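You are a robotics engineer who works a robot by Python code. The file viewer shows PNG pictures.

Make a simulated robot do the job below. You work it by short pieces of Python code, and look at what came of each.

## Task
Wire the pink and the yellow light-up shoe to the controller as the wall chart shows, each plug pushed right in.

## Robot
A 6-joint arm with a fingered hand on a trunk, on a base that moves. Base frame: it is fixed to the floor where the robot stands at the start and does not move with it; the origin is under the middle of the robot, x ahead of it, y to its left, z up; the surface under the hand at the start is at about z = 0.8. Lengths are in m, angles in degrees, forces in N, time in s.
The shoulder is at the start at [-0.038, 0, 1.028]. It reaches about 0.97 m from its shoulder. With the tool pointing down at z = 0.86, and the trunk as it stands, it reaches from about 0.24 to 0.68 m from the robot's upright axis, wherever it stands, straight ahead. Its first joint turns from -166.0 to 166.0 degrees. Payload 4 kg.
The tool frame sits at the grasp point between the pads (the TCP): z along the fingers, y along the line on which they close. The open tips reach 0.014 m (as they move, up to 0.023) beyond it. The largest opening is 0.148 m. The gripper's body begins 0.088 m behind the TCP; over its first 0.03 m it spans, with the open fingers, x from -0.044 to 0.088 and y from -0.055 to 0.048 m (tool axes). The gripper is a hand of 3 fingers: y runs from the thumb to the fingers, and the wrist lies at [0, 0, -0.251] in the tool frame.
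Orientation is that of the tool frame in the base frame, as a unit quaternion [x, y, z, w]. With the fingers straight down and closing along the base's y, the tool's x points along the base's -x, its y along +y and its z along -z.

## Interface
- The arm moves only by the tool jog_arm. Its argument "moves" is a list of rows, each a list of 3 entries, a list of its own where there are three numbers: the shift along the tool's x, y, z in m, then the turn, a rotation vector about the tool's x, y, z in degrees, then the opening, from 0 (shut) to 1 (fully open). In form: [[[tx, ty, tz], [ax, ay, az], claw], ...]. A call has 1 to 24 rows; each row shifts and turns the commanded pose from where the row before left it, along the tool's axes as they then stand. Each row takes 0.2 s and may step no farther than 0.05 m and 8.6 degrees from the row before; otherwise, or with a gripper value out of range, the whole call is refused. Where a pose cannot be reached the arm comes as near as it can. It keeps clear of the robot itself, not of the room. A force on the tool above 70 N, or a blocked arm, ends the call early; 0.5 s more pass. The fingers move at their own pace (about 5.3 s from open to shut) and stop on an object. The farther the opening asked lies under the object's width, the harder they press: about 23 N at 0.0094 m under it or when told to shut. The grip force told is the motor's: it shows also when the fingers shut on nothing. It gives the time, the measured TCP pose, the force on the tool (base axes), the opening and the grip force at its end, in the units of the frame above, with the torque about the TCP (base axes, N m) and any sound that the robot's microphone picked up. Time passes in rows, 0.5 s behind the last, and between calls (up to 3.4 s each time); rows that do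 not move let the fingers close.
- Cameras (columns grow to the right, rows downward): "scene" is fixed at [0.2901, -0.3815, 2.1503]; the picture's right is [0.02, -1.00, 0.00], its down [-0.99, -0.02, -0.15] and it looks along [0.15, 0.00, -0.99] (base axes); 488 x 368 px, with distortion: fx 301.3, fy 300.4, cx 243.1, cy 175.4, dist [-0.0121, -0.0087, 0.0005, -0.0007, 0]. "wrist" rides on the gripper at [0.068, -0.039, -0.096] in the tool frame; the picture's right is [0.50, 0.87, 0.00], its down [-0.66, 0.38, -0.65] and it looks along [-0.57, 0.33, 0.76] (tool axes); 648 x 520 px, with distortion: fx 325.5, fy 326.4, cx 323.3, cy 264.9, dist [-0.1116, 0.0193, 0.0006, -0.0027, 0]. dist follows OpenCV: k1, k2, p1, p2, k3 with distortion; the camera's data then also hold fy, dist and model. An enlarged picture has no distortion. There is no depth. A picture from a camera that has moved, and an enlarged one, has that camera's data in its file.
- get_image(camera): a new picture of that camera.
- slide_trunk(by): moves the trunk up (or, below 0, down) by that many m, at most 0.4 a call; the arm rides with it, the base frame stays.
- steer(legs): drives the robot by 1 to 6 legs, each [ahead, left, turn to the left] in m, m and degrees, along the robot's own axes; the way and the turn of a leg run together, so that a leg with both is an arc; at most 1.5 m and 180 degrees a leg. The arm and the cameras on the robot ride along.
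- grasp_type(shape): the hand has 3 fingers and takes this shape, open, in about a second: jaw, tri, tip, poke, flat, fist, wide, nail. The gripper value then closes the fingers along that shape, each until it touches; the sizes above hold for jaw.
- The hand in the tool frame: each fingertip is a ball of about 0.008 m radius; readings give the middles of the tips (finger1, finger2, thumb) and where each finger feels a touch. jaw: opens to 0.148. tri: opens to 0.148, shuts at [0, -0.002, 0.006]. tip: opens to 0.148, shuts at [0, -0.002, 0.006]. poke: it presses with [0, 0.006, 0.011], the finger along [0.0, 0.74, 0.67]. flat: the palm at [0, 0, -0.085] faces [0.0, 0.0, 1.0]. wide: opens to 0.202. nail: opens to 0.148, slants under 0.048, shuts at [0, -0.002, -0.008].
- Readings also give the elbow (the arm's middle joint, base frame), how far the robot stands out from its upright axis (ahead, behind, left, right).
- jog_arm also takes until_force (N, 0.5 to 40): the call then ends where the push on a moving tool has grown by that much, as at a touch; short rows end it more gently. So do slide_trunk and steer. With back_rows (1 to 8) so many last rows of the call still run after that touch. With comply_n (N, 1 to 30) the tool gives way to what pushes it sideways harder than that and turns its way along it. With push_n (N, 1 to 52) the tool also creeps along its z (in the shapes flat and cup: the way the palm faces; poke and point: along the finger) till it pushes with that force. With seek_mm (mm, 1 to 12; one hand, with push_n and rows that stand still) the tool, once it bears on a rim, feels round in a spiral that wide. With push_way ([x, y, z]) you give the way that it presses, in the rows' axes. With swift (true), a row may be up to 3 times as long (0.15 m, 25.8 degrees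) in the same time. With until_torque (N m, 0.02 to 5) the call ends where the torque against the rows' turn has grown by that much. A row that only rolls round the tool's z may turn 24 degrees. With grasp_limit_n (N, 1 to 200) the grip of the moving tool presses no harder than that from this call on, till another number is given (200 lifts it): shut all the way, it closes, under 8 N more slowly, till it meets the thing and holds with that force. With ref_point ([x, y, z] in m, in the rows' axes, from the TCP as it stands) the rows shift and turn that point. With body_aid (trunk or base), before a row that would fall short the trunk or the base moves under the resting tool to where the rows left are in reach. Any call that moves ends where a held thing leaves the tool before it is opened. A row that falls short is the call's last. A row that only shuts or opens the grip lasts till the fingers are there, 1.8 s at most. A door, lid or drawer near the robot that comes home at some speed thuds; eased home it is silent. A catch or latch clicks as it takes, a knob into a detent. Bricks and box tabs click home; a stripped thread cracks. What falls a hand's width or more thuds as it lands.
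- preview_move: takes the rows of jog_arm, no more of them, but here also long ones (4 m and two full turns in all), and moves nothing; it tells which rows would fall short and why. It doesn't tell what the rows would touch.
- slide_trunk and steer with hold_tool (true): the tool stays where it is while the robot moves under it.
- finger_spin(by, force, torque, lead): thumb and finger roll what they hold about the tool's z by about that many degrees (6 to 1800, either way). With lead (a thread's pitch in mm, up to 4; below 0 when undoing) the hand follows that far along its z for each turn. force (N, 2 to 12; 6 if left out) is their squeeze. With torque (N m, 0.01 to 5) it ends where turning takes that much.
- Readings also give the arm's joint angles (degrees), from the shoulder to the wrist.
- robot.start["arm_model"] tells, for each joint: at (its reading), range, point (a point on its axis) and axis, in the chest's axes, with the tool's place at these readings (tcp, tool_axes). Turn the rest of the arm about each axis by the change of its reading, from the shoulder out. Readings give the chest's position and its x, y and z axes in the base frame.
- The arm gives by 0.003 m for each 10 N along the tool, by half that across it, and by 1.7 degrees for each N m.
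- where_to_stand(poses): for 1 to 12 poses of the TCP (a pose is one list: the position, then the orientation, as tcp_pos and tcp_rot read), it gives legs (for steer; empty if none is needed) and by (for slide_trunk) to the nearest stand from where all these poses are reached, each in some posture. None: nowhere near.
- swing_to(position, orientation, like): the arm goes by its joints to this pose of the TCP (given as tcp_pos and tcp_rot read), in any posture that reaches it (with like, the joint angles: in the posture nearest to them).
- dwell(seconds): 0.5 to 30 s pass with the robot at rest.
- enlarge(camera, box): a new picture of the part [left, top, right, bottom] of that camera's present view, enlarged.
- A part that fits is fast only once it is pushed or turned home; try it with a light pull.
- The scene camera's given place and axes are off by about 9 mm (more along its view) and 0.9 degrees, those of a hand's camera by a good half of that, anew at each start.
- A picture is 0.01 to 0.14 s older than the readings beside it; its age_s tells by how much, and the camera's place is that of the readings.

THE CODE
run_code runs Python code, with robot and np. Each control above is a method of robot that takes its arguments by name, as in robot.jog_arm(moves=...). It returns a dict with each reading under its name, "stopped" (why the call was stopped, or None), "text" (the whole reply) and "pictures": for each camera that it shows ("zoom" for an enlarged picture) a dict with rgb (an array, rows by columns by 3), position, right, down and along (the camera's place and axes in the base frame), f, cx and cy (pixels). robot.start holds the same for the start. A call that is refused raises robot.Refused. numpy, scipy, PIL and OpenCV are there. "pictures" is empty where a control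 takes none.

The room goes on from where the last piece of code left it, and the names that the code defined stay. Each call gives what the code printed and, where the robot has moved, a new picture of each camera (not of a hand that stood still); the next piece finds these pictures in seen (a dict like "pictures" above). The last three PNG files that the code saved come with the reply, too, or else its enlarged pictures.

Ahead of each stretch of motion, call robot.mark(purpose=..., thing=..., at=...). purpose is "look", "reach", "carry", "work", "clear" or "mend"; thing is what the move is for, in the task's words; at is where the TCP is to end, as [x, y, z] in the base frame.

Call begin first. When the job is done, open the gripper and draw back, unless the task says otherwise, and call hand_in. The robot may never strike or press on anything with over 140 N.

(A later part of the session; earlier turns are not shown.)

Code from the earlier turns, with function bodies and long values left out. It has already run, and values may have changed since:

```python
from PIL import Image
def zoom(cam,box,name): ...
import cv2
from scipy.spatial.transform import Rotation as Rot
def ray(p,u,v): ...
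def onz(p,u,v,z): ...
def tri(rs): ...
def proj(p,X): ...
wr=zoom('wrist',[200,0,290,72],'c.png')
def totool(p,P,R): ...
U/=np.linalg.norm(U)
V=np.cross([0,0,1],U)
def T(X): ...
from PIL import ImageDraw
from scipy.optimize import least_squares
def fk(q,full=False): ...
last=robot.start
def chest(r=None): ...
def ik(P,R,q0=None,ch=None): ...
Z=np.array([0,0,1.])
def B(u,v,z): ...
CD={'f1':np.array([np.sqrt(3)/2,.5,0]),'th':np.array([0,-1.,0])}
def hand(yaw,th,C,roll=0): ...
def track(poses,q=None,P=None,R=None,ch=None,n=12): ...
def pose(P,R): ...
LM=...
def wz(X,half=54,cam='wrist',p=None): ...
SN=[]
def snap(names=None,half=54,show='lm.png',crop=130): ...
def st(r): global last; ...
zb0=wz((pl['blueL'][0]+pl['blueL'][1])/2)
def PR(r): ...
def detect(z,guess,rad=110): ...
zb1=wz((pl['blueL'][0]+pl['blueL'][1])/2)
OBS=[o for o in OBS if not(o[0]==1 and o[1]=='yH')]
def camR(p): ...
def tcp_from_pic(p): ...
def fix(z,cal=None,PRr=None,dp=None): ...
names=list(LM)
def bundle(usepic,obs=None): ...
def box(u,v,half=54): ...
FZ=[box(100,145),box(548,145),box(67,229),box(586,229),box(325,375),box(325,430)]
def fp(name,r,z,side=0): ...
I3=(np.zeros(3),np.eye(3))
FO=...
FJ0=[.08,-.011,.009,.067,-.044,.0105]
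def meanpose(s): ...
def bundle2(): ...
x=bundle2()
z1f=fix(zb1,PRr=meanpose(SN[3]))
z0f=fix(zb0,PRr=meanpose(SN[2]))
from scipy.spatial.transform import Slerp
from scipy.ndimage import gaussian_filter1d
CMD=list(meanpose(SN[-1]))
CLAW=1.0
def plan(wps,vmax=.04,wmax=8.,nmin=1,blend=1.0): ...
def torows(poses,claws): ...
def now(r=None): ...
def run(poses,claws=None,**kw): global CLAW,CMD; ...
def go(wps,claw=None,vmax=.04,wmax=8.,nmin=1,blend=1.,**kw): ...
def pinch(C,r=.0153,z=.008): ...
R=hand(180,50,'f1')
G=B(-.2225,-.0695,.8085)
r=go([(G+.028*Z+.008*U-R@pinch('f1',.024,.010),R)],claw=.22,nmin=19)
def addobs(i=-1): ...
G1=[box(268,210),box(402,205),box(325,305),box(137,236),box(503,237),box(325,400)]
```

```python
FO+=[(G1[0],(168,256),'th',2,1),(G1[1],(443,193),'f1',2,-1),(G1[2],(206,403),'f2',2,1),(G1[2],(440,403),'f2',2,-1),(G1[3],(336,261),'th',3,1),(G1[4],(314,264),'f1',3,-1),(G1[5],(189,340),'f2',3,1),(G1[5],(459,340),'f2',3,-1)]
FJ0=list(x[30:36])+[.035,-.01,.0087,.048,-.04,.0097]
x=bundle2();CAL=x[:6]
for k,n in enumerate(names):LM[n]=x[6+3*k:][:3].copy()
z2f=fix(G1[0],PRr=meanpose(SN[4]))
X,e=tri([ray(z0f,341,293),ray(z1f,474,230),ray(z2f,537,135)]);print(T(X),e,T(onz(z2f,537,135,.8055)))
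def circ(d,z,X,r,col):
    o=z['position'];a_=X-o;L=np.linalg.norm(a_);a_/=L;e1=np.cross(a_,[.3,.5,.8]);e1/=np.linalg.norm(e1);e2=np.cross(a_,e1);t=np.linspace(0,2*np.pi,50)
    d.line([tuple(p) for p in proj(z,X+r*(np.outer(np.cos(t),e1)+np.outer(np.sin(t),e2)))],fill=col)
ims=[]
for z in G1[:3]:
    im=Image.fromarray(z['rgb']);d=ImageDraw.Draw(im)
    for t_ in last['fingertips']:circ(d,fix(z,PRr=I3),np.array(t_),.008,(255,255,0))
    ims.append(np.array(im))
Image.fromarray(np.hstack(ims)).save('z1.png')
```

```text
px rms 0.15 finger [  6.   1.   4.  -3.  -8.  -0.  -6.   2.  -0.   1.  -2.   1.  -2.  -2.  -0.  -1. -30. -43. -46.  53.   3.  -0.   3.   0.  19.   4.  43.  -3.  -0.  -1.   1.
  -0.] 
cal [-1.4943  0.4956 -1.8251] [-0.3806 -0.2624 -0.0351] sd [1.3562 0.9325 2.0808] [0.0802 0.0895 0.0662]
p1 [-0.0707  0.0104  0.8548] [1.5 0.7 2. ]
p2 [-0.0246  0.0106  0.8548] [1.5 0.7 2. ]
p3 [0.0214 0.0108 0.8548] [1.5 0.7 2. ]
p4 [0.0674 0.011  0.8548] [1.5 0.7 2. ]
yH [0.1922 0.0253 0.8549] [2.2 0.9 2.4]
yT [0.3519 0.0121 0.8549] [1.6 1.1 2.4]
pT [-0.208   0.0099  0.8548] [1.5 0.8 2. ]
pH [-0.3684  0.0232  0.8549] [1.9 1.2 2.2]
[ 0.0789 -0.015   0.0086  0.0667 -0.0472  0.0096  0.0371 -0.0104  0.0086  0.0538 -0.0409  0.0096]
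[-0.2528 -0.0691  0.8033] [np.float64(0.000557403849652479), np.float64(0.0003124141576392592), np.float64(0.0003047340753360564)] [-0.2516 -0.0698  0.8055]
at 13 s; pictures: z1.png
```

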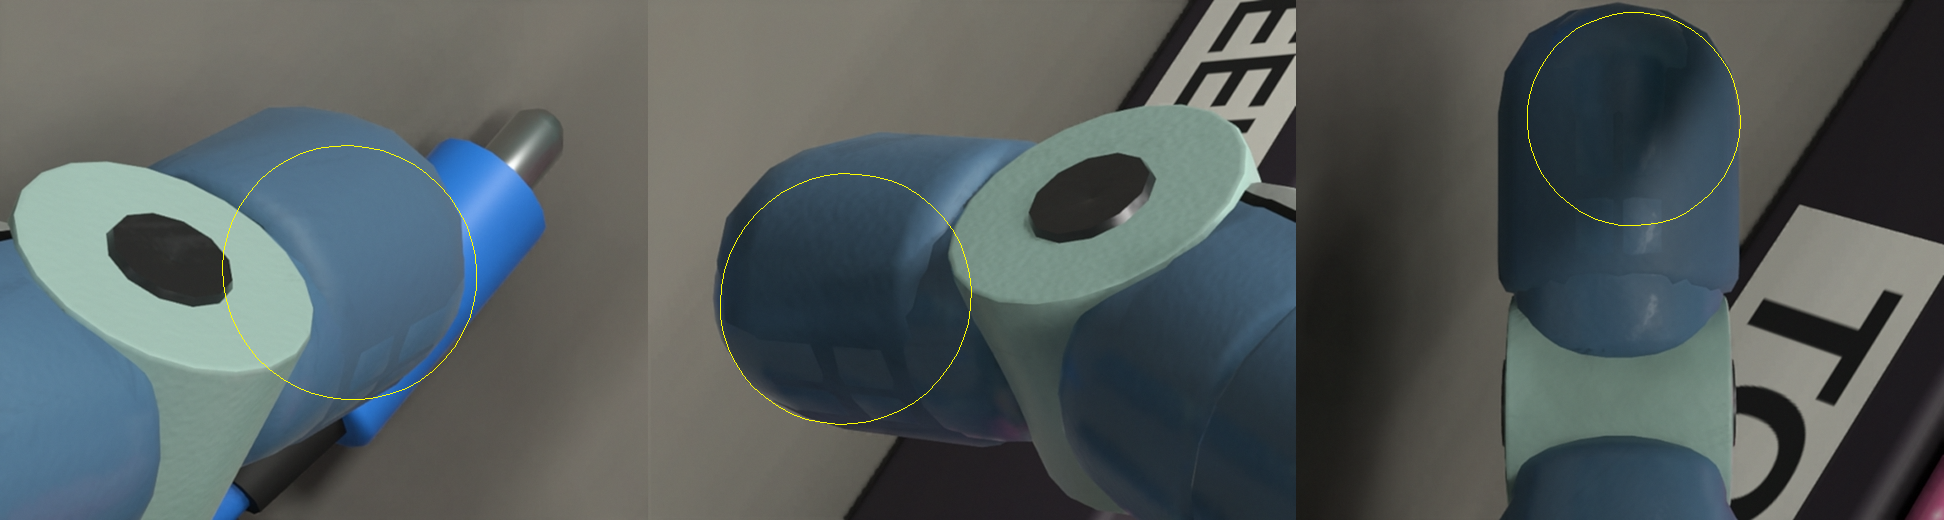

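```python
FO=[o for o in FO if o[2]!='th' or o[3]<2];x=bundle2();CAL=x[:6]
for k,n in enumerate(names):LM[n]=x[6+3*k:][:3].copy()
for z,px,hw in((G1[0],(168,256),.0086),(G1[3],(336,261),.0096)):
    o,d=ray(fix(z,PRr=I3),*px);print('thumb joint',o+d*(hw-o[0])/d[0])
from scipy.ndimage import map_coordinates
DIM=np.array([.0055,.026,.00225,.009]) # body r, body len, pin r, pin len
def outline(z,F,d,dim=None):
    """F: middle of the body's front face, d: pin direction -> 3D outline points, outward 3D normals, tags"""
    rb,lb,rp,lp=DIM if dim is None else dim
    w=z['position']-F;wp=w-(w@d)*d;L=np.linalg.norm(wp);e1=wp/L;e2=np.cross(d,e1);P=[];N=[];K=[]
    for sg in(1,-1):
        n=e1*rb/L+sg*e2*np.sqrt(1-(rb/L)**2)
        for s in np.linspace(-lb+.002,-.001,22):P.append(F+d*s+n*rb);N.append(n);K.append('side')
        n=e1*rp/L+sg*e2*np.sqrt(1-(rp/L)**2)
        for s in np.linspace(.0035,lp-rp,5):P.append(F+d*s+n*rp);N.append(n);K.append('pin')
    sg=-np.sign(w@d)
    for t in np.radians(np.linspace(-70,70,15)):
        if abs(np.sin(t))*rb>rp*1.25:P.append(F+rb*(-sg*e1*np.cos(t)+e2*np.sin(t)));N.append(d);K.append('front')
    c=F+d*(lp-rp);v=c-z['position'];v/=np.linalg.norm(v);a_=d-(d@v)*v;a_/=np.linalg.norm(a_)
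    for t in np.radians(np.linspace(-65,65,9)):
        n=a_*np.cos(t)+e2*np.sin(t);P.append(c+rp*n);N.append(n);K.append('tip')
    return np.array(P),np.array(N),np.array(K)
def draw(z,F,d,im=None,dim=None,col=(255,255,0)):
    rb,lb,rp,lp=DIM if dim is None else dim
    im=im or Image.fromarray(z['rgb']);dr=ImageDraw.Draw(im)
    for p in proj(z,outline(z,F,d,dim)[0]):dr.ellipse([p[0]-1,p[1]-1,p[0]+1,p[1]+1],fill=col)
    e1=np.cross(d,[.3,.5,.8]);e1/=np.linalg.norm(e1);e2=np.cross(d,e1);t=np.linspace(0,2*np.pi,40)
    for s in(0,-lb):
        for p in proj(z,F+d*s+rb*(np.outer(np.cos(t),e1)+np.outer(np.sin(t),e2))):dr.point(tuple(p),fill=col)
    return im
def edges(z,F,d,rng,dim=None):
    P,N,K=outline(z,F,d,dim);p=proj(z,P);n=proj(z,P+N*1e-4)-p;n/=np.linalg.norm(n,axis=1)[:,None]
    g=cv2.GaussianBlur(z['rgb'].astype(np.float32),(0,0),.8);s=np.arange(-rng,rng+.01,.25);q=p[:,None]+n[:,None]*s[None,:,None]
    v=np.stack([map_coordinates(g[...,c],[q[...,1],q[...,0]],order=1,mode='nearest') for c in range(3)],-1)
    gr=np.linalg.norm(v[:,6:]-v[:,:-6],axis=2);k=gr.argmax(1);e=p+n*s[k+3][:,None]
    ok=(gr.max(1)>8)&(e[:,0]>2)&(e[:,0]<645)&(e[:,1]>2)&(e[:,1]<517)
    return e,n,ok,K
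def dvec(yaw,pit=0):return np.cos(np.radians(pit))*(np.cos(np.radians(yaw))*U+np.sin(np.radians(yaw))*V)+Z*np.sin(np.radians(pit))
z1f=fix(zb1,PRr=meanpose(SN[3]));wrf=fix(wr,PRr=meanpose(SN[0]));ims=[]
for z,y in((z1f,np.array([-.2445,-.0695,180,*DIM])),(wrf,np.array([*T(onz(wrf,396,364,.8055))[:2],180,*DIM]))):
    for rng in(10,6,4,3):
        e,n,ok,K=edges(z,B(y[0],y[1],.8055),dvec(y[2]),rng,y[3:])
        s=least_squares(lambda y:np.r_[((proj(z,outline(z,B(y[0],y[1],.8055),dvec(y[2]),y[3:])[0])-e)*n).sum(1)[ok],(y[4]-.026)*1e4],y,x_scale=[1e-3,1e-3,1,1e-3,1e-3,1e-3,1e-3],loss='cauchy');y=s.x
    print(y.round(5).tolist(),np.median(abs(s.fun)));ims.append(np.array(draw(z,B(y[0],y[1],.8055),dvec(y[2]),dim=y[3:])))
Image.fromarray(np.hstack(ims)).resize((1944,780)).save('z1.png')
```

```text
px rms 0.17 finger [ 6.  2.  3. -4. -8.  0. -7.  0.  0.  1. -3.  2. -1. -1. -0. -0. -1. -1.  3.  0.  2.  1.  6.  8. -4. -6.  6. -6.] 
cal [-1.7528  0.6598 -2.2561] [-0.3244 -0.2583  0.0076] sd [1.3592 0.9257 2.1126] [0.0786 0.0885 0.0704]
p1 [-0.0706  0.0103  0.8549] [1.5 0.7 2.1]
p2 [-0.0245  0.0104  0.8549] [1.5 0.7 2.1]
p3 [0.0215 0.0106 0.8549] [1.5 0.7 2.1]
p4 [0.0675 0.0108 0.8549] [1.5 0.7 2.1]
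yH [0.1923 0.025  0.8552] [2.2 0.9 2.4]
yT [0.352  0.0116 0.8553] [1.6 1.2 2.4]
pT [-0.2077  0.0097  0.8551] [1.6 0.8 2.1]
pH [-0.3679  0.0231  0.8553] [1.9 1.2 2.2]
[ 0.0787 -0.0155  0.0086  0.0665 -0.0477  0.0095  0.0402 -0.0085  0.0087  0.0522 -0.0416  0.0098]
thumb joint [ 0.0086 -0.0348 -0.0135]
thumb joint [ 0.0096 -0.0542 -0.0416]
Traceback (most recent call last):
  File "code22", line 44, in <module>
    s=least_squares(lambda y:np.r_[((proj(z,outline(z,B(y[0],y[1],.8055),dvec(y[2]),y[3:])[0])-e)*n).sum(1)[ok],(y[4]-.026)*1e4],y,x_scale=[1e-3,1e-3,1,1e-3,1e-3,1e-3,1e-3],loss='cauchy');y=s.x
  File "code22", line 44, in <lambda>
    s=least_squares(lambda y:np.r_[((proj(z,outline(z,B(y[0],y[1],.8055),dvec(y[2]),y[3:])[0])-e)*n).sum(1)[ok],(y[4]-.026)*1e4],y,x_scale=[1e-3,1e-3,1,1e-3,1e-3,1e-3,1e-3],loss='cauchy');y=s.x
                                     ~~~~~~~~~~~~~~~~~~~~~~~~~~~~~~~~~~~~~~~~~~~~~~~~~~~~~~~~~^~
ValueError: operands could not be broadcast together with shapes (63,2) (71,2)
at 13 s; pictures: none, as the robot has not moved
```

```python
def outline(z,F,d,dim=None):
    rb,lb,rp,lp=DIM if dim is None else dim
    w=z['position']-F;wp=w-(w@d)*d;L=np.linalg.norm(wp);e1=wp/L;e2=np.cross(d,e1);P=[];N=[];K=[]
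    for sg in(1,-1):
        n=e1*rb/L+sg*e2*np.sqrt(1-(rb/L)**2)
        for s in np.linspace(-lb+.002,-.001,22):P.append(F+d*s+n*rb);N.append(n);K.append('side')
        n=e1*rp/L+sg*e2*np.sqrt(1-(rp/L)**2)
        for s in np.linspace(.0035,lp-rp,5):P.append(F+d*s+n*rp);N.append(n);K.append('pin')
    sg=-np.sign(w@d)
    for t in np.radians([-70,-62,-54,-46,-38,38,46,54,62,70]):
        P.append(F+rb*(sg*e1*np.cos(t)+e2*np.sin(t)));N.append(d);K.append('front')
    c=F+d*(lp-rp);v=c-z['position'];v/=np.linalg.norm(v);a_=d-(d@v)*v;a_/=np.linalg.norm(a_)
    for t in np.radians(np.linspace(-65,65,9)):
        n=a_*np.cos(t)+e2*np.sin(t);P.append(c+rp*n);N.append(n);K.append('tip')
    return np.array(P),np.array(N),np.array(K)
ims=[]
for z,y in((z1f,np.array([-.2445,-.0695,180,*DIM])),(wrf,np.array([*T(onz(wrf,396,364,.8055))[:2],180,*DIM]))):
    for rng in(10,6,4,3):
        e,n,ok,K=edges(z,B(y[0],y[1],.8055),dvec(y[2]),rng,y[3:])
        s=least_squares(lambda y:np.r_[((proj(z,outline(z,B(y[0],y[1],.8055),dvec(y[2]),y[3:])[0])-e)*n).sum(1)[ok],(y[4]-.026)*1e6],y,x_scale=[1e-3,1e-3,1,1e-3,1e-3,1e-3,1e-3],loss='cauchy');y=s.x
    print(y.round(5).tolist(),np.median(abs(s.fun)));ims.append(np.array(draw(z,B(y[0],y[1],.8055),dvec(y[2]),dim=y[3:])))
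Image.fromarray(np.hstack(ims)).resize((1944,780)).save('z1.png')
```

```text
[-0.24379, -0.0692, 180.69349, 0.00601, 0.026, 0.00048, 0.00892] 0.23279112615861935
[0.28264, -0.31311, 179.01194, 0.00593, 0.026, 0.00059, 0.00843] 0.23258259017385932
at 13 s; pictures: z1.png
```

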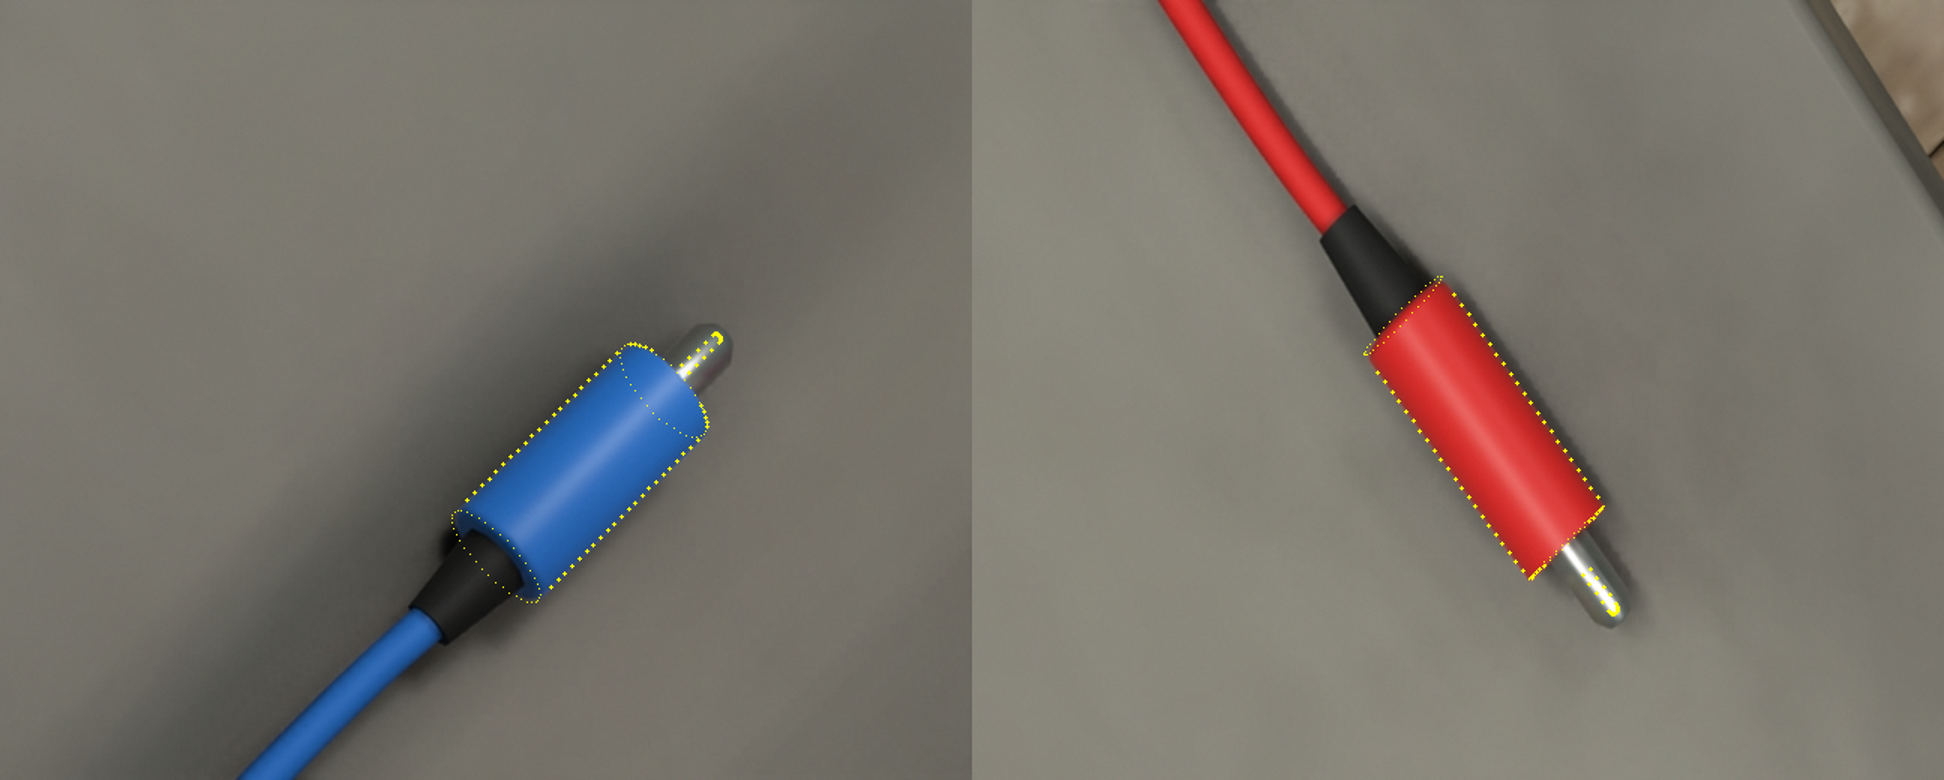

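```python
DIM=np.array([.006,.026,.00275,.0097])
TH=54
def pinch(C,r=.0167,z=.006):return -CD[C]*r/2+Z*z
F=B(-.2438,-.0692,.806);d=dvec(180.7);R=hand(180.7,TH,'f1');G=F-d*.0212;G[2]=.8085
Pg=G-R@pinch('f1')
go([(Pg+.009*Z,R)],claw=.168,vmax=.012)
r=run([(Pg+h*Z,R) for h in np.arange(.007,-.0051,-.0015)],until_force=2.5);print(r['text'])
P,R_=now();print([T(P+R_@np.array(t)) for t in r['fingertips']])
z=box(325,225,80);draw(fix(z,PRr=now()),F,d).save('z1.png')
```

```text
t 13.8 stop None T [-0.2242 -0.0664  0.828 ] F [-0.7  0.  -0.8] w 0.0233 ff 0.1 q [21.4, 60.1, 0.0, 89.4, -104.3, -59.4, 89.1]
   off mm [-1.6  2.7  0.1] deg [ 0.37  0.41 -0.17]
t 15.6 stop stopped in row 6: the force on the tool changed by as much as was asked; the commanded pose now lies on the row's line, as far along as the tool got T [-0.2228 -0.068   0.8209] F [0.6 0.5 0.6] w 0.0232 ff 0.0 q [21.4, 61.0, 0.0, 88.9, -104.1, -59.2, 88.7]
   off mm [-0.8  1.8  6.9] deg [ 0.33  0.31 -0.22]
clock: 15.6
tcp_pos: [0.7087, 0.0772, 0.8209]
tcp_rot: [0.587, 0.669, 0.433, -0.144]
force: [0.2, -0.7, 0.6]
wrist_torque: [0.0, 0.04, 0.02]
grip_width: 0.0232
finger_force: 0.0
shape: jaw
fingertips: [[0.0165, 0.01, 0.0055], [-0.017, 0.0095, 0.0066], [-0.0004, -0.0195, 0.0056]]
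touch: [-, -, [-0.0048, -0.0224, 0.0147]]
joint angles: [21.4, 61.0, 0.0, 88.9, -104.1, -59.2, 88.7]
elbow: [0.4698, -0.0336, 1.264]
joints allow a turn about the tool's z of: [80.0, -260.0]
trunk travel left (down, up): [-0.298, 0.019]
robot x, y, heading: [0.148, 0.0891, -0.0]
stands out: [0.6, 0.26, 0.355, 0.26]
chest position: [0.1026, 0.0891, 1.1544]
chest axes: [[0.9948, 0.0014, -0.102], [-0.0014, 1.0, 0.0], [0.102, 0.0002, 0.9948]]
stopped in row 6: the force on the tool changed by as much as was asked; the commanded pose now lies on the row's line, as far along as the tool got
[array([-0.2392, -0.0669,  0.8332]), array([-0.2232, -0.0503,  0.8089]), array([-0.222 , -0.0837,  0.8091])]
at 16 s; pictures: scene, wrist, z1.png
```

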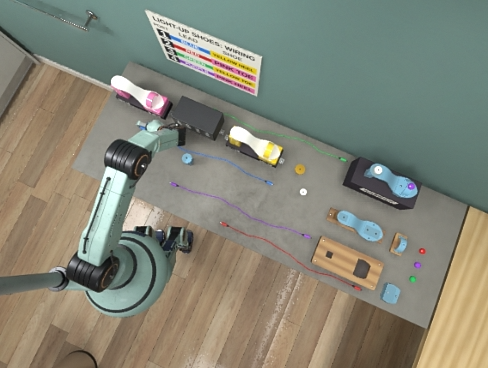

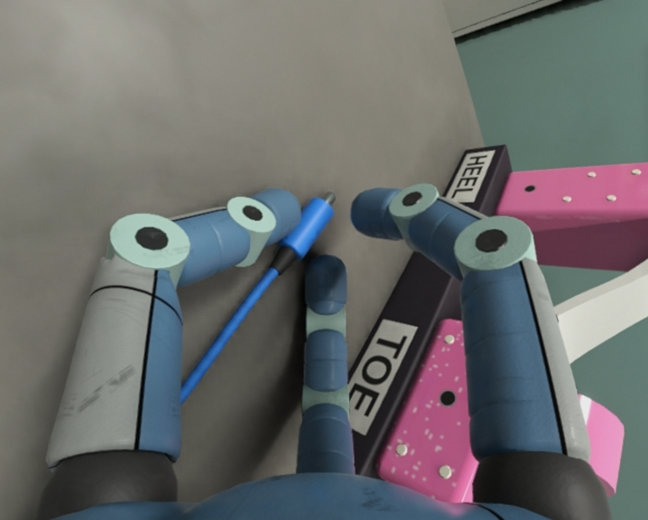

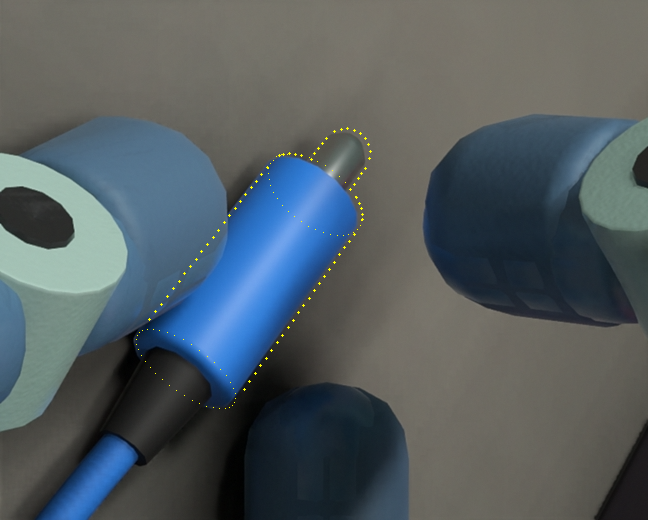

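```python
P1=CMD[0]-.0015*V-.0007*Z
r=run([(P1,CMD[1])]*2,0.0,grasp_limit_n=15);print(r['text'])
P,R_=now();print([T(P+R_@np.array(t)) for t in r['fingertips']])
z=box(325,225,80);draw(fix(z,PRr=now()),F,d).save('z1.png')
```

```text
t 16.5 stop None T [-0.2241 -0.0692  0.8201] F [-1.1  0.3 -0.4] w 0.006 ff 4.9 q [21.5, 61.0, 0.0, 89.3, -103.9, -59.2, 88.3]
   off mm [0.1 0.1 0.1] deg [ 0.    0.03 -0.04]
clock: 16.5
tcp_pos: [0.7081, 0.0789, 0.8201]
tcp_rot: [0.587, 0.669, 0.433, -0.144]
force: [0.7, 0.9, -0.4]
wrist_torque: [0.03, 0.02, 0.0]
grip_width: 0.006
finger_force: 4.9
shape: jaw
fingertips: [[0.0066, 0.0039, 0.0066], [-0.0114, 0.0076, 0.0074], [-0.0004, -0.0142, 0.0063]]
touch: [-, [-0.0102, 0.0006, 0.0094], [-0.004, -0.01, 0.0079]]
joint angles: [21.5, 61.0, 0.0, 89.3, -103.9, -59.2, 88.3]
elbow: [0.4692, -0.0349, 1.2644]
joints allow a turn about the tool's z of: [80.0, -260.0]
trunk travel left (down, up): [-0.298, 0.019]
robot x, y, heading: [0.148, 0.0891, -0.0]
stands out: [0.594, 0.26, 0.355, 0.26]
chest position: [0.1027, 0.0891, 1.1544]
chest axes: [[0.9948, 0.0014, -0.102], [-0.0014, 1.0, 0.0], [0.102, 0.0002, 0.9948]]
[array([-0.2332, -0.0685,  0.8225]), array([-0.226 , -0.0562,  0.8109]), array([-0.2241, -0.0806,  0.8103])]
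at 16 s; pictures: scene, wrist, z1.png
```

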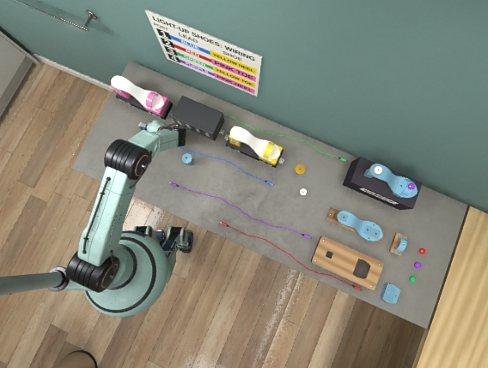

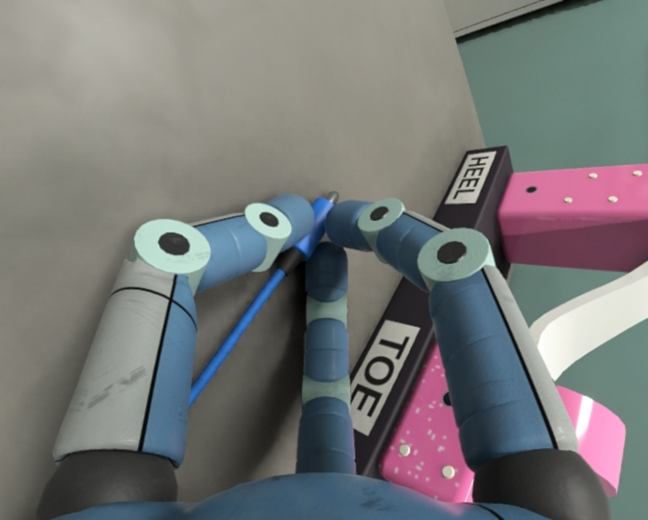

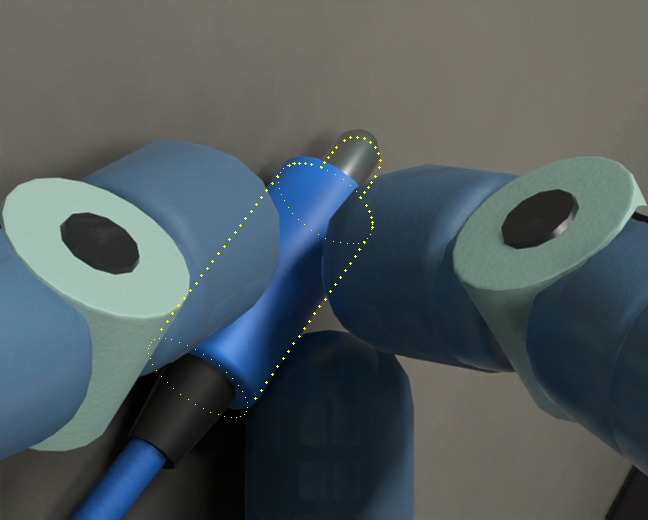

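```python
Pg_,Rg_=now();HF=Rg_.T@(F-Pg_);HD=Rg_.T@d
robot.mark(purpose='carry',thing='blue plug to port 1',at=list(map(float,LM['p1']-hand(90,TH,'f1')@HF)))
r=go([(CMD[0]+.045*Z+.006*U,CMD[1])],vmax=.01);print(r['text'])
z=box(325,222);draw(fix(z,PRr=I3),HF,HD).save('z1.png')
```

```text
t 17.6 stop stopped in row 4: the held thing left the tool; the commanded pose is now the measured one T [-0.2193 -0.0683  0.8393] F [-0.4  0.   0.1] w 0.0 ff 13.9 q [21.8, 58.5, 0.0, 90.7, -104.7, -59.5, 89.4]
   off mm [ -2.6  -0.1 -25.9] deg [ 0.08 -0.04 -0.08]
clock: 17.6
tcp_pos: [0.7071, 0.0741, 0.8393]
tcp_rot: [0.587, 0.669, 0.434, -0.142]
force: [0.2, 0.4, 0.1]
wrist_torque: [-0.01, -0.02, -0.02]
grip_width: 0.0
finger_force: 13.9
shape: jaw
fingertips: [[0.0056, 0.0029, 0.0058], [-0.0076, 0.0042, 0.0084], [-0.0004, -0.0093, 0.0068]]
joint angles: [21.8, 58.5, 0.0, 90.7, -104.7, -59.5, 89.4]
elbow: [0.4629, -0.0356, 1.2827]
joints allow a turn about the tool's z of: [80.0, -260.0]
trunk travel left (down, up): [-0.298, 0.019]
robot x, y, heading: [0.148, 0.0891, -0.0]
stands out: [0.59, 0.26, 0.355, 0.261]
chest position: [0.1026, 0.0891, 1.1544]
chest axes: [[0.9948, 0.0014, -0.1019], [-0.0014, 1.0, 0.0], [0.1019, 0.0002, 0.9948]]
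stopped in row 4: the held thing left the tool; the commanded pose is now the measured one
at 18 s; pictures: scene, wrist, z1.png
```

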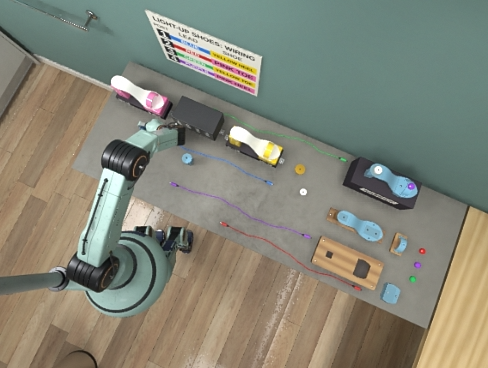

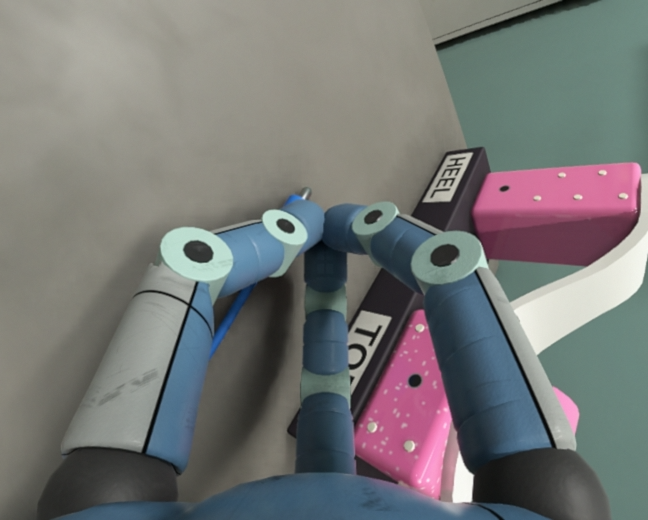

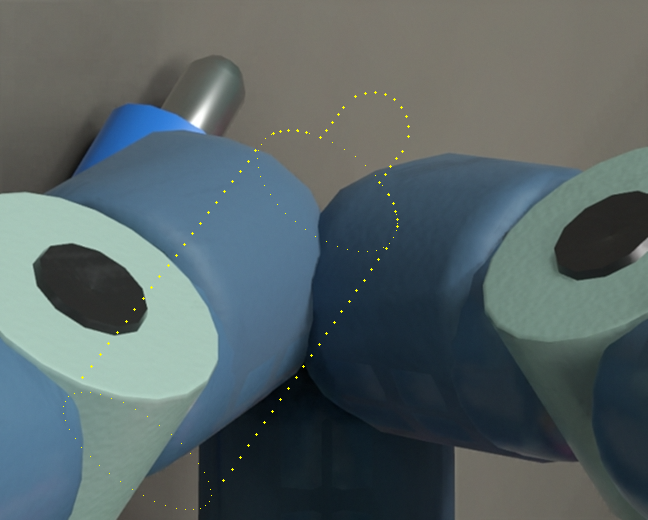

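```python
robot.mark(purpose='mend',thing='left plug of the blue lead',at=list(map(float,Pg)))
go([(CMD[0]+.07*Z-.03*V,CMD[1])],claw=.2,vmax=.025)
zb2=wz(F-d*.01);pb2=now()
r=st(robot.grasp_type(shape='nail'));print(r['fingertips']);CLAW=1.
r=go([(CMD[0]-.005*Z,CMD[1]),(Pg+.035*Z-.012*V,R)],claw=.17,nmin=20);print(r['text']);snap(show=None);addobs()
draw(fix(zb2,PRr=pb2),F,d).save('z1.png')
```

```text
t 19.0 stop None T [-0.221  -0.0995  0.9113] F [-0.5 -0.4 -0.3] w 0.0304 ff 0.0 q [21.9, 46.7, 0.0, 101.8, -105.2, -59.8, 90.2]
   off mm [-1.  -0.2  1. ] deg [-0.    0.03  0.02]
t 19.9 stop None T [-0.221  -0.0994  0.9111] F [ 0.4 -0.1  0.5] w 0.1388 ff 0.0 q [21.9, 46.8, 0.0, 101.7, -105.3, -59.8, 90.2]
[[0.0697, 0.0396, 0.0052], [-0.0702, 0.0401, 0.0067], [0.0004, -0.0797, 0.0065]]
t 26.5 stop None T [-0.2234 -0.08    0.854 ] F [0.  1.2 0.2] w 0.0251 ff 0.0 q [21.5, 55.6, 0.0, 94.2, -104.6, -59.3, 89.4]
   off mm [-0.9  0.9  0.4] deg [-0.15  0.14 -0.21]
clock: 26.5
tcp_pos: [0.6979, 0.0825, 0.854]
tcp_rot: [0.588, 0.668, 0.431, -0.147]
force: [1.1, -0.5, 0.2]
wrist_torque: [0.0, 0.0, -0.01]
grip_width: 0.0251
finger_force: 0.0
shape: nail
fingertips: [[0.0182, 0.0096, -0.0083], [-0.018, 0.0093, -0.0084], [0.0003, -0.0208, -0.0084]]
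joint angles: [21.5, 55.6, 0.0, 94.2, -104.6, -59.3, 89.4]
elbow: [0.4587, -0.0316, 1.2981]
joints allow a turn about the tool's z of: [80.0, -260.0]
trunk travel left (down, up): [-0.298, 0.019]
robot x, y, heading: [0.148, 0.0891, -0.0]
stands out: [0.594, 0.26, 0.355, 0.26]
chest position: [0.1027, 0.0891, 1.1544]
chest axes: [[0.9948, 0.0014, -0.1021], [-0.0014, 1.0, 0.0], [0.1021, 0.0002, 0.9948]]
5 pT [3.2 5.1] [6.  6.6]
at 27 s; pictures: scene, wrist, z1.png
```

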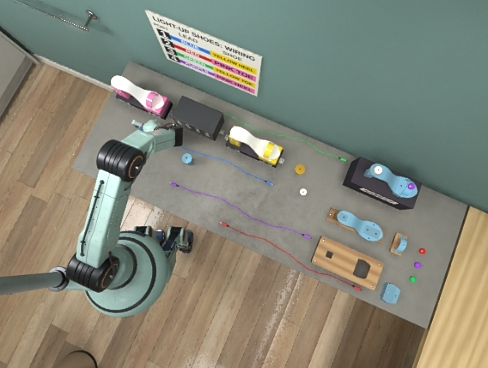

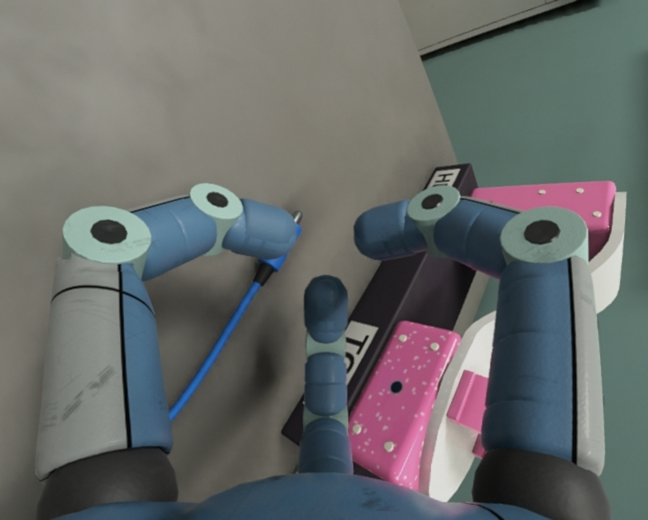

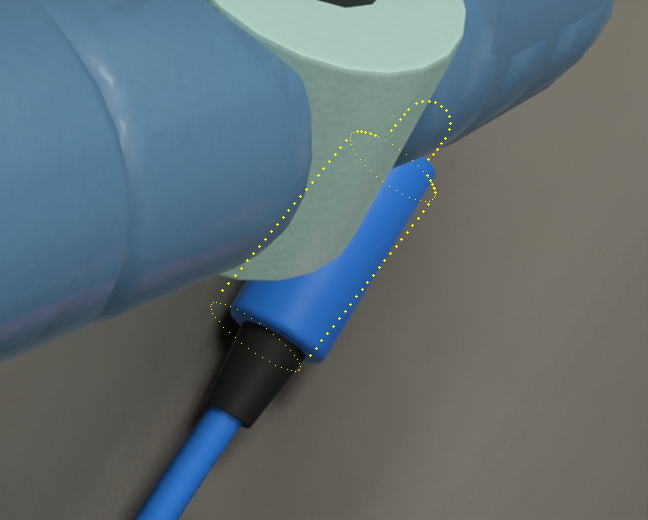

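```python
G2=[box(255,222),box(398,220),box(325,315),box(108,232),box(542,232),box(325,400)]
Image.fromarray(np.vstack([np.hstack([z['rgb'] for z in G2[i:i+3]]) for i in (0,3)])).save('z1.png')
w=fix(seen['wrist'],PRr=I3)
def joint(w,px,fn,hw):
    o,d=ray(w,*px);n=fp(fn,0,0,1);X=o+d*(hw-o@n)/(d@n);return np.array([X@fp(fn,1,0),X[2]])
print('th',joint(w,(217,200),'th',.0086),joint(w,(108,232),'th',.0096));print('f1',joint(w,(432,201),'f1',-.0086),joint(w,(542,232),'f1',-.0096))
```

```text
th [ 0.0421 -0.0147] [ 0.0595 -0.0441]
f1 [ 0.0414 -0.0147] [ 0.0594 -0.044 ]
at 27 s; pictures: z1.png
```

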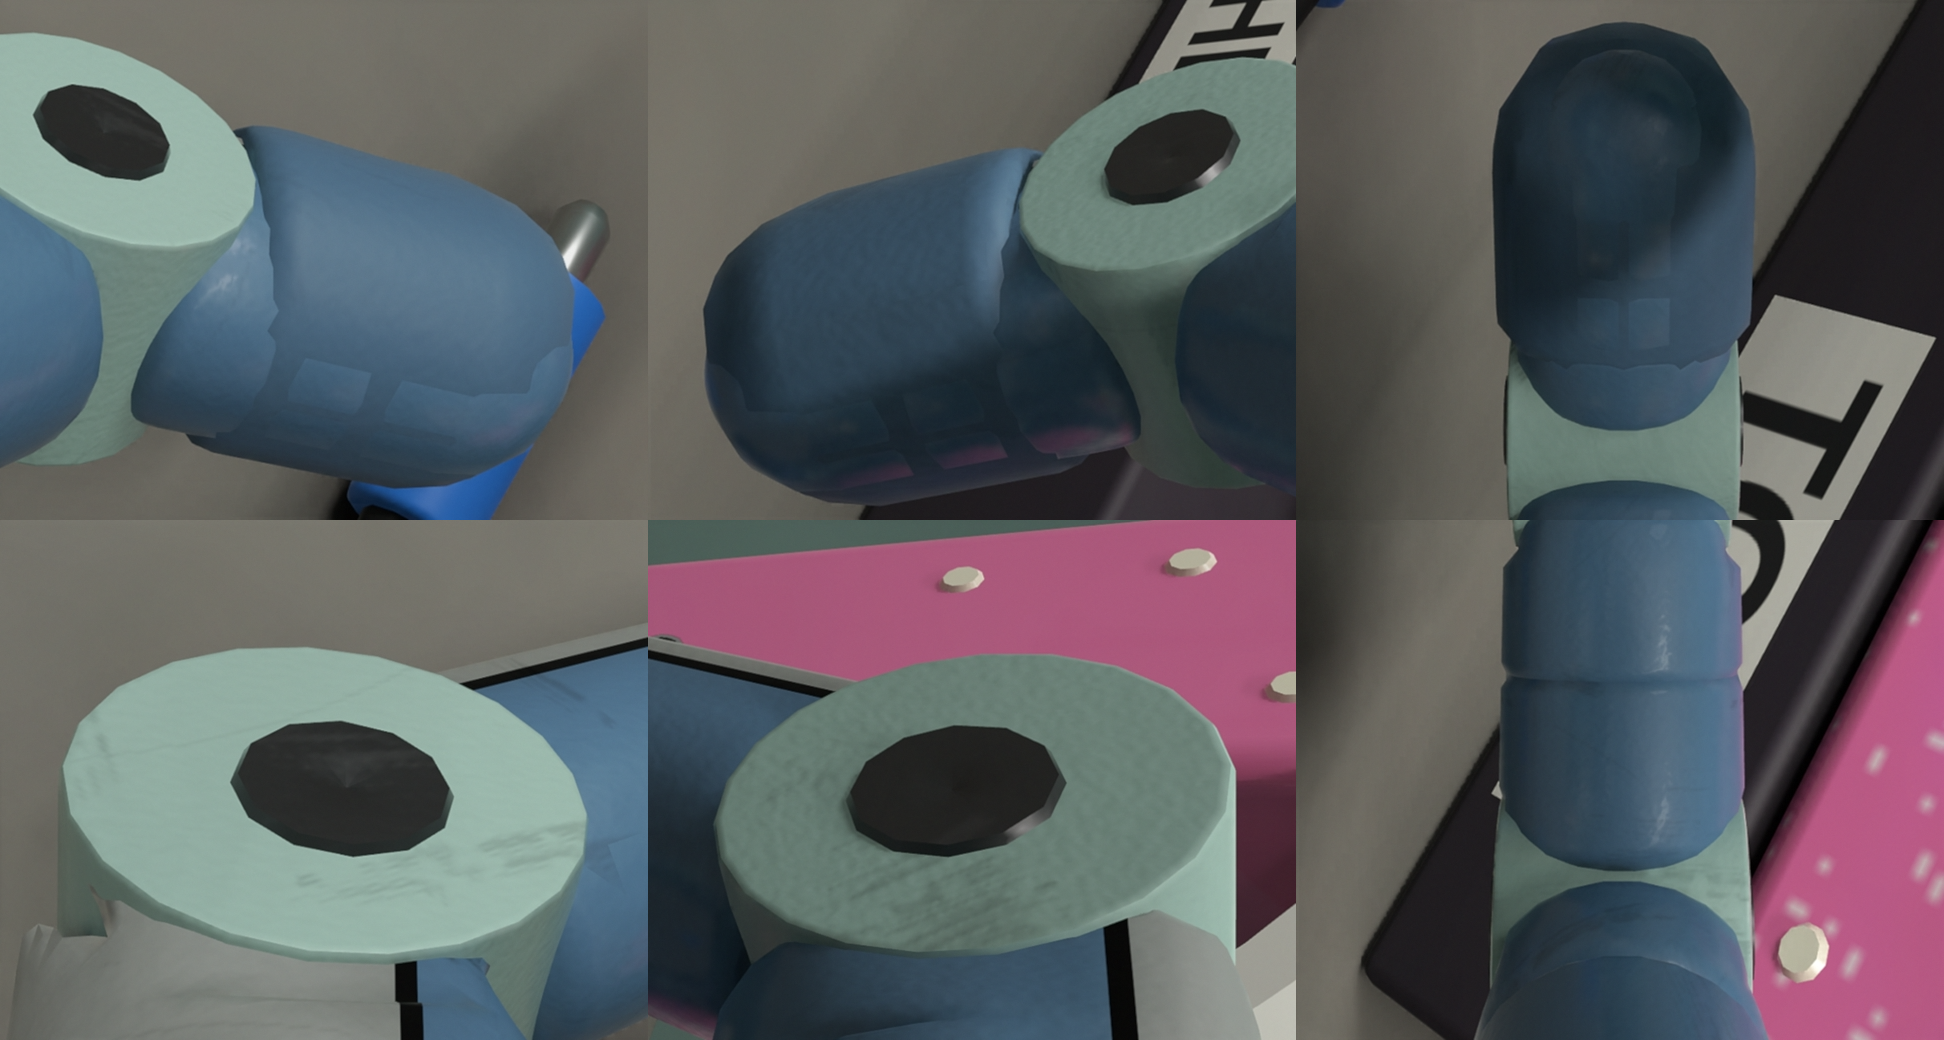

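```python
zb3,pb3=G2[0],now()
TH=58;R=hand(186,TH,'f1')
go([(CMD[0]+.025*Z-.018*V,R)],claw=.4,vmax=.02)
r=st(robot.grasp_type(shape='tip'));print(r['fingertips']);CLAW=1.
zb4=wz(F-d*.01);pb4=now()
def fitplug(z,F,yaw,free_z=False,rngs=(14,8,5,3)):
    y=np.array([*T(F),yaw]);z0=y[2]
    for rng in rngs:
        e,n,ok,K=edges(z,B(*y[:3]),dvec(y[3]),rng);ok&=(K=='side')|(K=='front')
        s=least_squares(lambda y:np.r_[((proj(z,outline(z,B(*y[:3]),dvec(y[3]))[0])-e)*n).sum(1)[ok],np.full(50,(y[2]-z0)*(0 if free_z else 1e4))],y,x_scale=[1e-3,1e-3,1e-3,1],loss='soft_l1');y=s.x
    print('plug',y.round(4),np.median(abs(s.fun[:-50])).round(2),ok.sum());return B(*y[:3]),y[3]
zf=fix(zb4,PRr=pb4);F1,yw=fitplug(zf,F,186,rngs=(30,20,10,5,3));fitplug(zf,F1,yw,True)
draw(zf,F1,dvec(yw)).save('z1.png')
```

```text
t 27.6 stop None T [-0.2217 -0.0973  0.8783] F [ 0.2 -0.5 -0.4] w 0.0583 ff 0.2 q [22.4, 54.4, 0.0, 94.4, -108.3, -65.6, 88.2]
   off mm [ 0.2  1.2 -0.1] deg [ 0.01 -0.    0.15]
t 28.5 stop None T [-0.2217 -0.0973  0.8781] F [ 1.2  0.8 -0.8] w 0.137 ff 0.1 q [22.5, 54.4, 0.0, 94.4, -108.3, -65.6, 88.2]
[[0.0702, 0.0406, 0.0067], [-0.0701, 0.0409, 0.0059], [-0.0001, -0.0793, 0.0058]]
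plug [ -0.2444  -0.0701   0.806  188.4482] 0.47 54
plug [ -0.245   -0.0697   0.8051 188.543 ] 0.04 54
at 29 s; pictures: scene, wrist, z1.png
```

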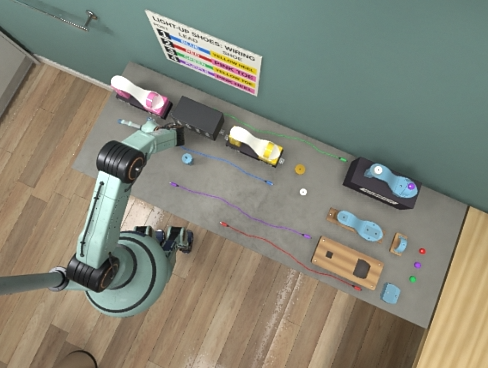

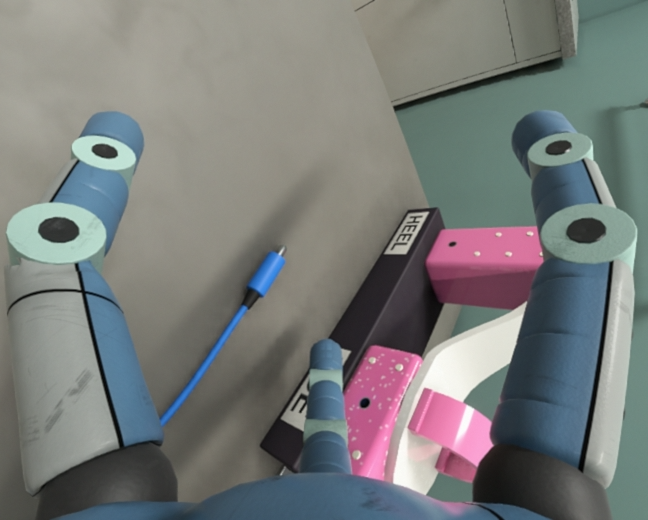

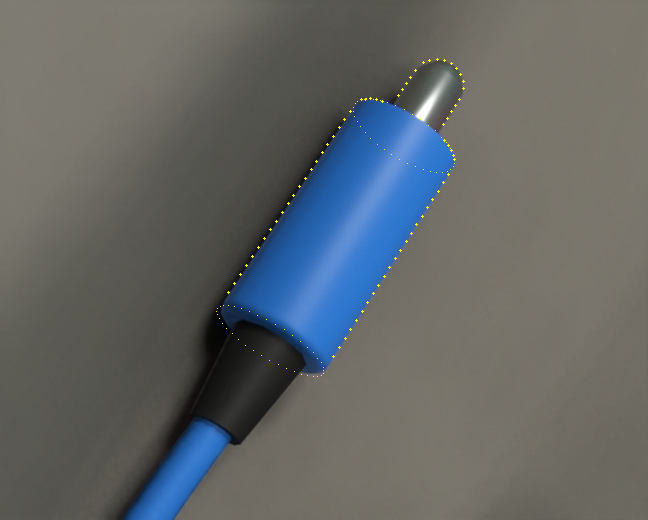

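```python
F=B(-.2447,-.0699,.8055);yw=188.5;d=dvec(yw);R=hand(yw,TH,'f1');G=F-d*.0212;G[2]=.8085
def pinch(C,r=.0155,z=.006):return -CD[C]*r/2+Z*z
Pg=G-R@pinch('f1')
r=go([(Pg+.04*Z-.01*V,R),(Pg+.011*Z,R)],claw=.155,nmin=23);print(r['fingertips'])
w=fix(r['pictures']['wrist'],PRr=I3)
z=box(325,225,130);Image.fromarray(z['rgb']).save('z1.png')
```

```text
t 33.4 stop None T [-0.2239 -0.0651  0.8284] F [-0.  -0.4  0.3] w 0.0235 ff 0.0 q [22.1, 64.5, 0.0, 80.5, -111.4, -67.7, 91.7]
   off mm [-1.3  0.9 -0.6] deg [-0.03  0.04 -0.12]
[[0.0169, 0.0099, 0.0059], [-0.0169, 0.0103, 0.0063], [0.0007, -0.0201, 0.0056]]
Traceback (most recent call last):
  File "code30", line 6, in <module>
    w=fix(r['pictures']['wrist'],PRr=I3)
          ~~~~~~~~~~~~~^^^^^^^^^
KeyError: 'wrist'
at 33 s; pictures: scene, wrist
```

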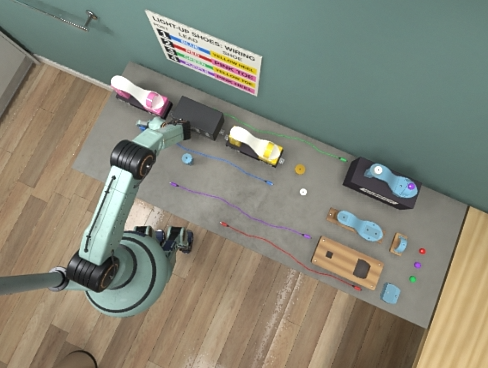

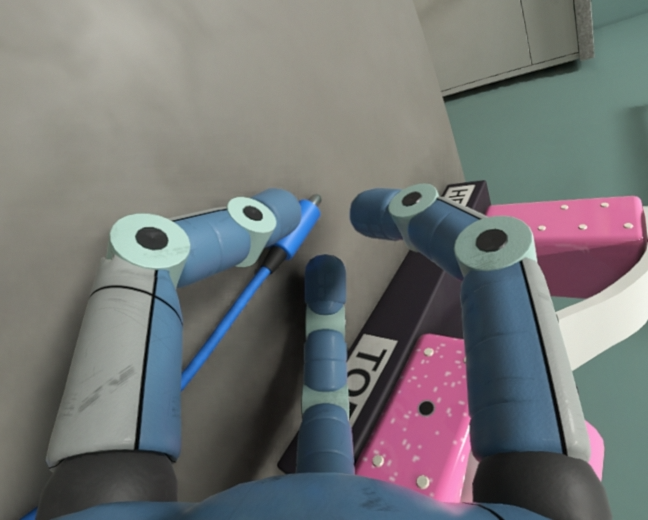

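```python
w=fix(seen['wrist'],PRr=I3)
print('th',joint(w,(253,213),'th',.0086),joint(w,(152,238),'th',.0096));print('f1',joint(w,(412,199),'f1',-.0086),joint(w,(491,240),'f1',-.0096))
def tips(r):
    P,R_=now(r);print('   tips',[T(P+R_@np.array(t)) for t in r['fingertips']])
    if r.get('touch'):print('   touch',[None if (t is None or isinstance(t,str)) else (T(P+R_@np.array(t)),((np.array(t)-f)*1000).round(1)) for t,f in zip(r['touch'],r['fingertips'])])
Pg2=Pg+.0008*U-.0006*V
r=run([(Pg2+h*Z,R) for h in np.arange(.008,-.0051,-.0015)],.125,until_force=3);print(r.get('touch'));tips(r)
r=run([tuple(CMD)]*3,push_n=4,push_way=list(map(float,CMD[1].T@-Z)));tips(r)
z=box(325,225,80);draw(fix(z,PRr=now()),F,d).save('z1.png')
```

```text
th [ 0.0309 -0.0132] [ 0.0511 -0.0408]
f1 [ 0.0363 -0.0092] [ 0.0494 -0.0404]
t 35.4 stop stopped in row 7: the force on the tool changed by as much as was asked; the commanded pose now lies on the row's line, as far along as the tool got T [-0.2219 -0.0657  0.8196] F [-0.   0.1  0.4] w 0.0193 ff 0.0 q [22.2, 65.8, 0.0, 79.7, -111.2, -67.6, 91.2]
   off mm [-0.4  1.   4.3] deg [-0.05  0.   -0.18]
[None, None, [-0.0053, -0.0182, 0.0143]]
   tips [array([-0.2361, -0.0684,  0.8299]), array([-0.2254, -0.051 ,  0.8079]), array([-0.2213, -0.081 ,  0.8078])]
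   touch [None, None, (array([-0.2253, -0.0799,  0.7994]), array([-5.3, -1.2,  7.7]))]
t 36.3 stop None T [-0.2227 -0.066   0.8179] F [-0.5 -0.3  5.1] w 0.0194 ff 0.0 q [22.2, 66.0, 0.0, 79.6, -111.2, -67.7, 91.2]
   off mm [-0.1  0.  -0.5] deg [-0.06  0.12  0.05]
   tips [array([-0.2361, -0.0683,  0.8294]), array([-0.2258, -0.0515,  0.8084]), array([-0.2198, -0.0797,  0.809 ])]
   touch [None, (array([-0.2268, -0.0485,  0.7987]), array([-8.5, -1.3,  5.6])), (array([-0.2257, -0.0787,  0.7999]), array([-5.1, -0.7,  9.6]))]
at 36 s; pictures: scene, wrist, z1.png
```

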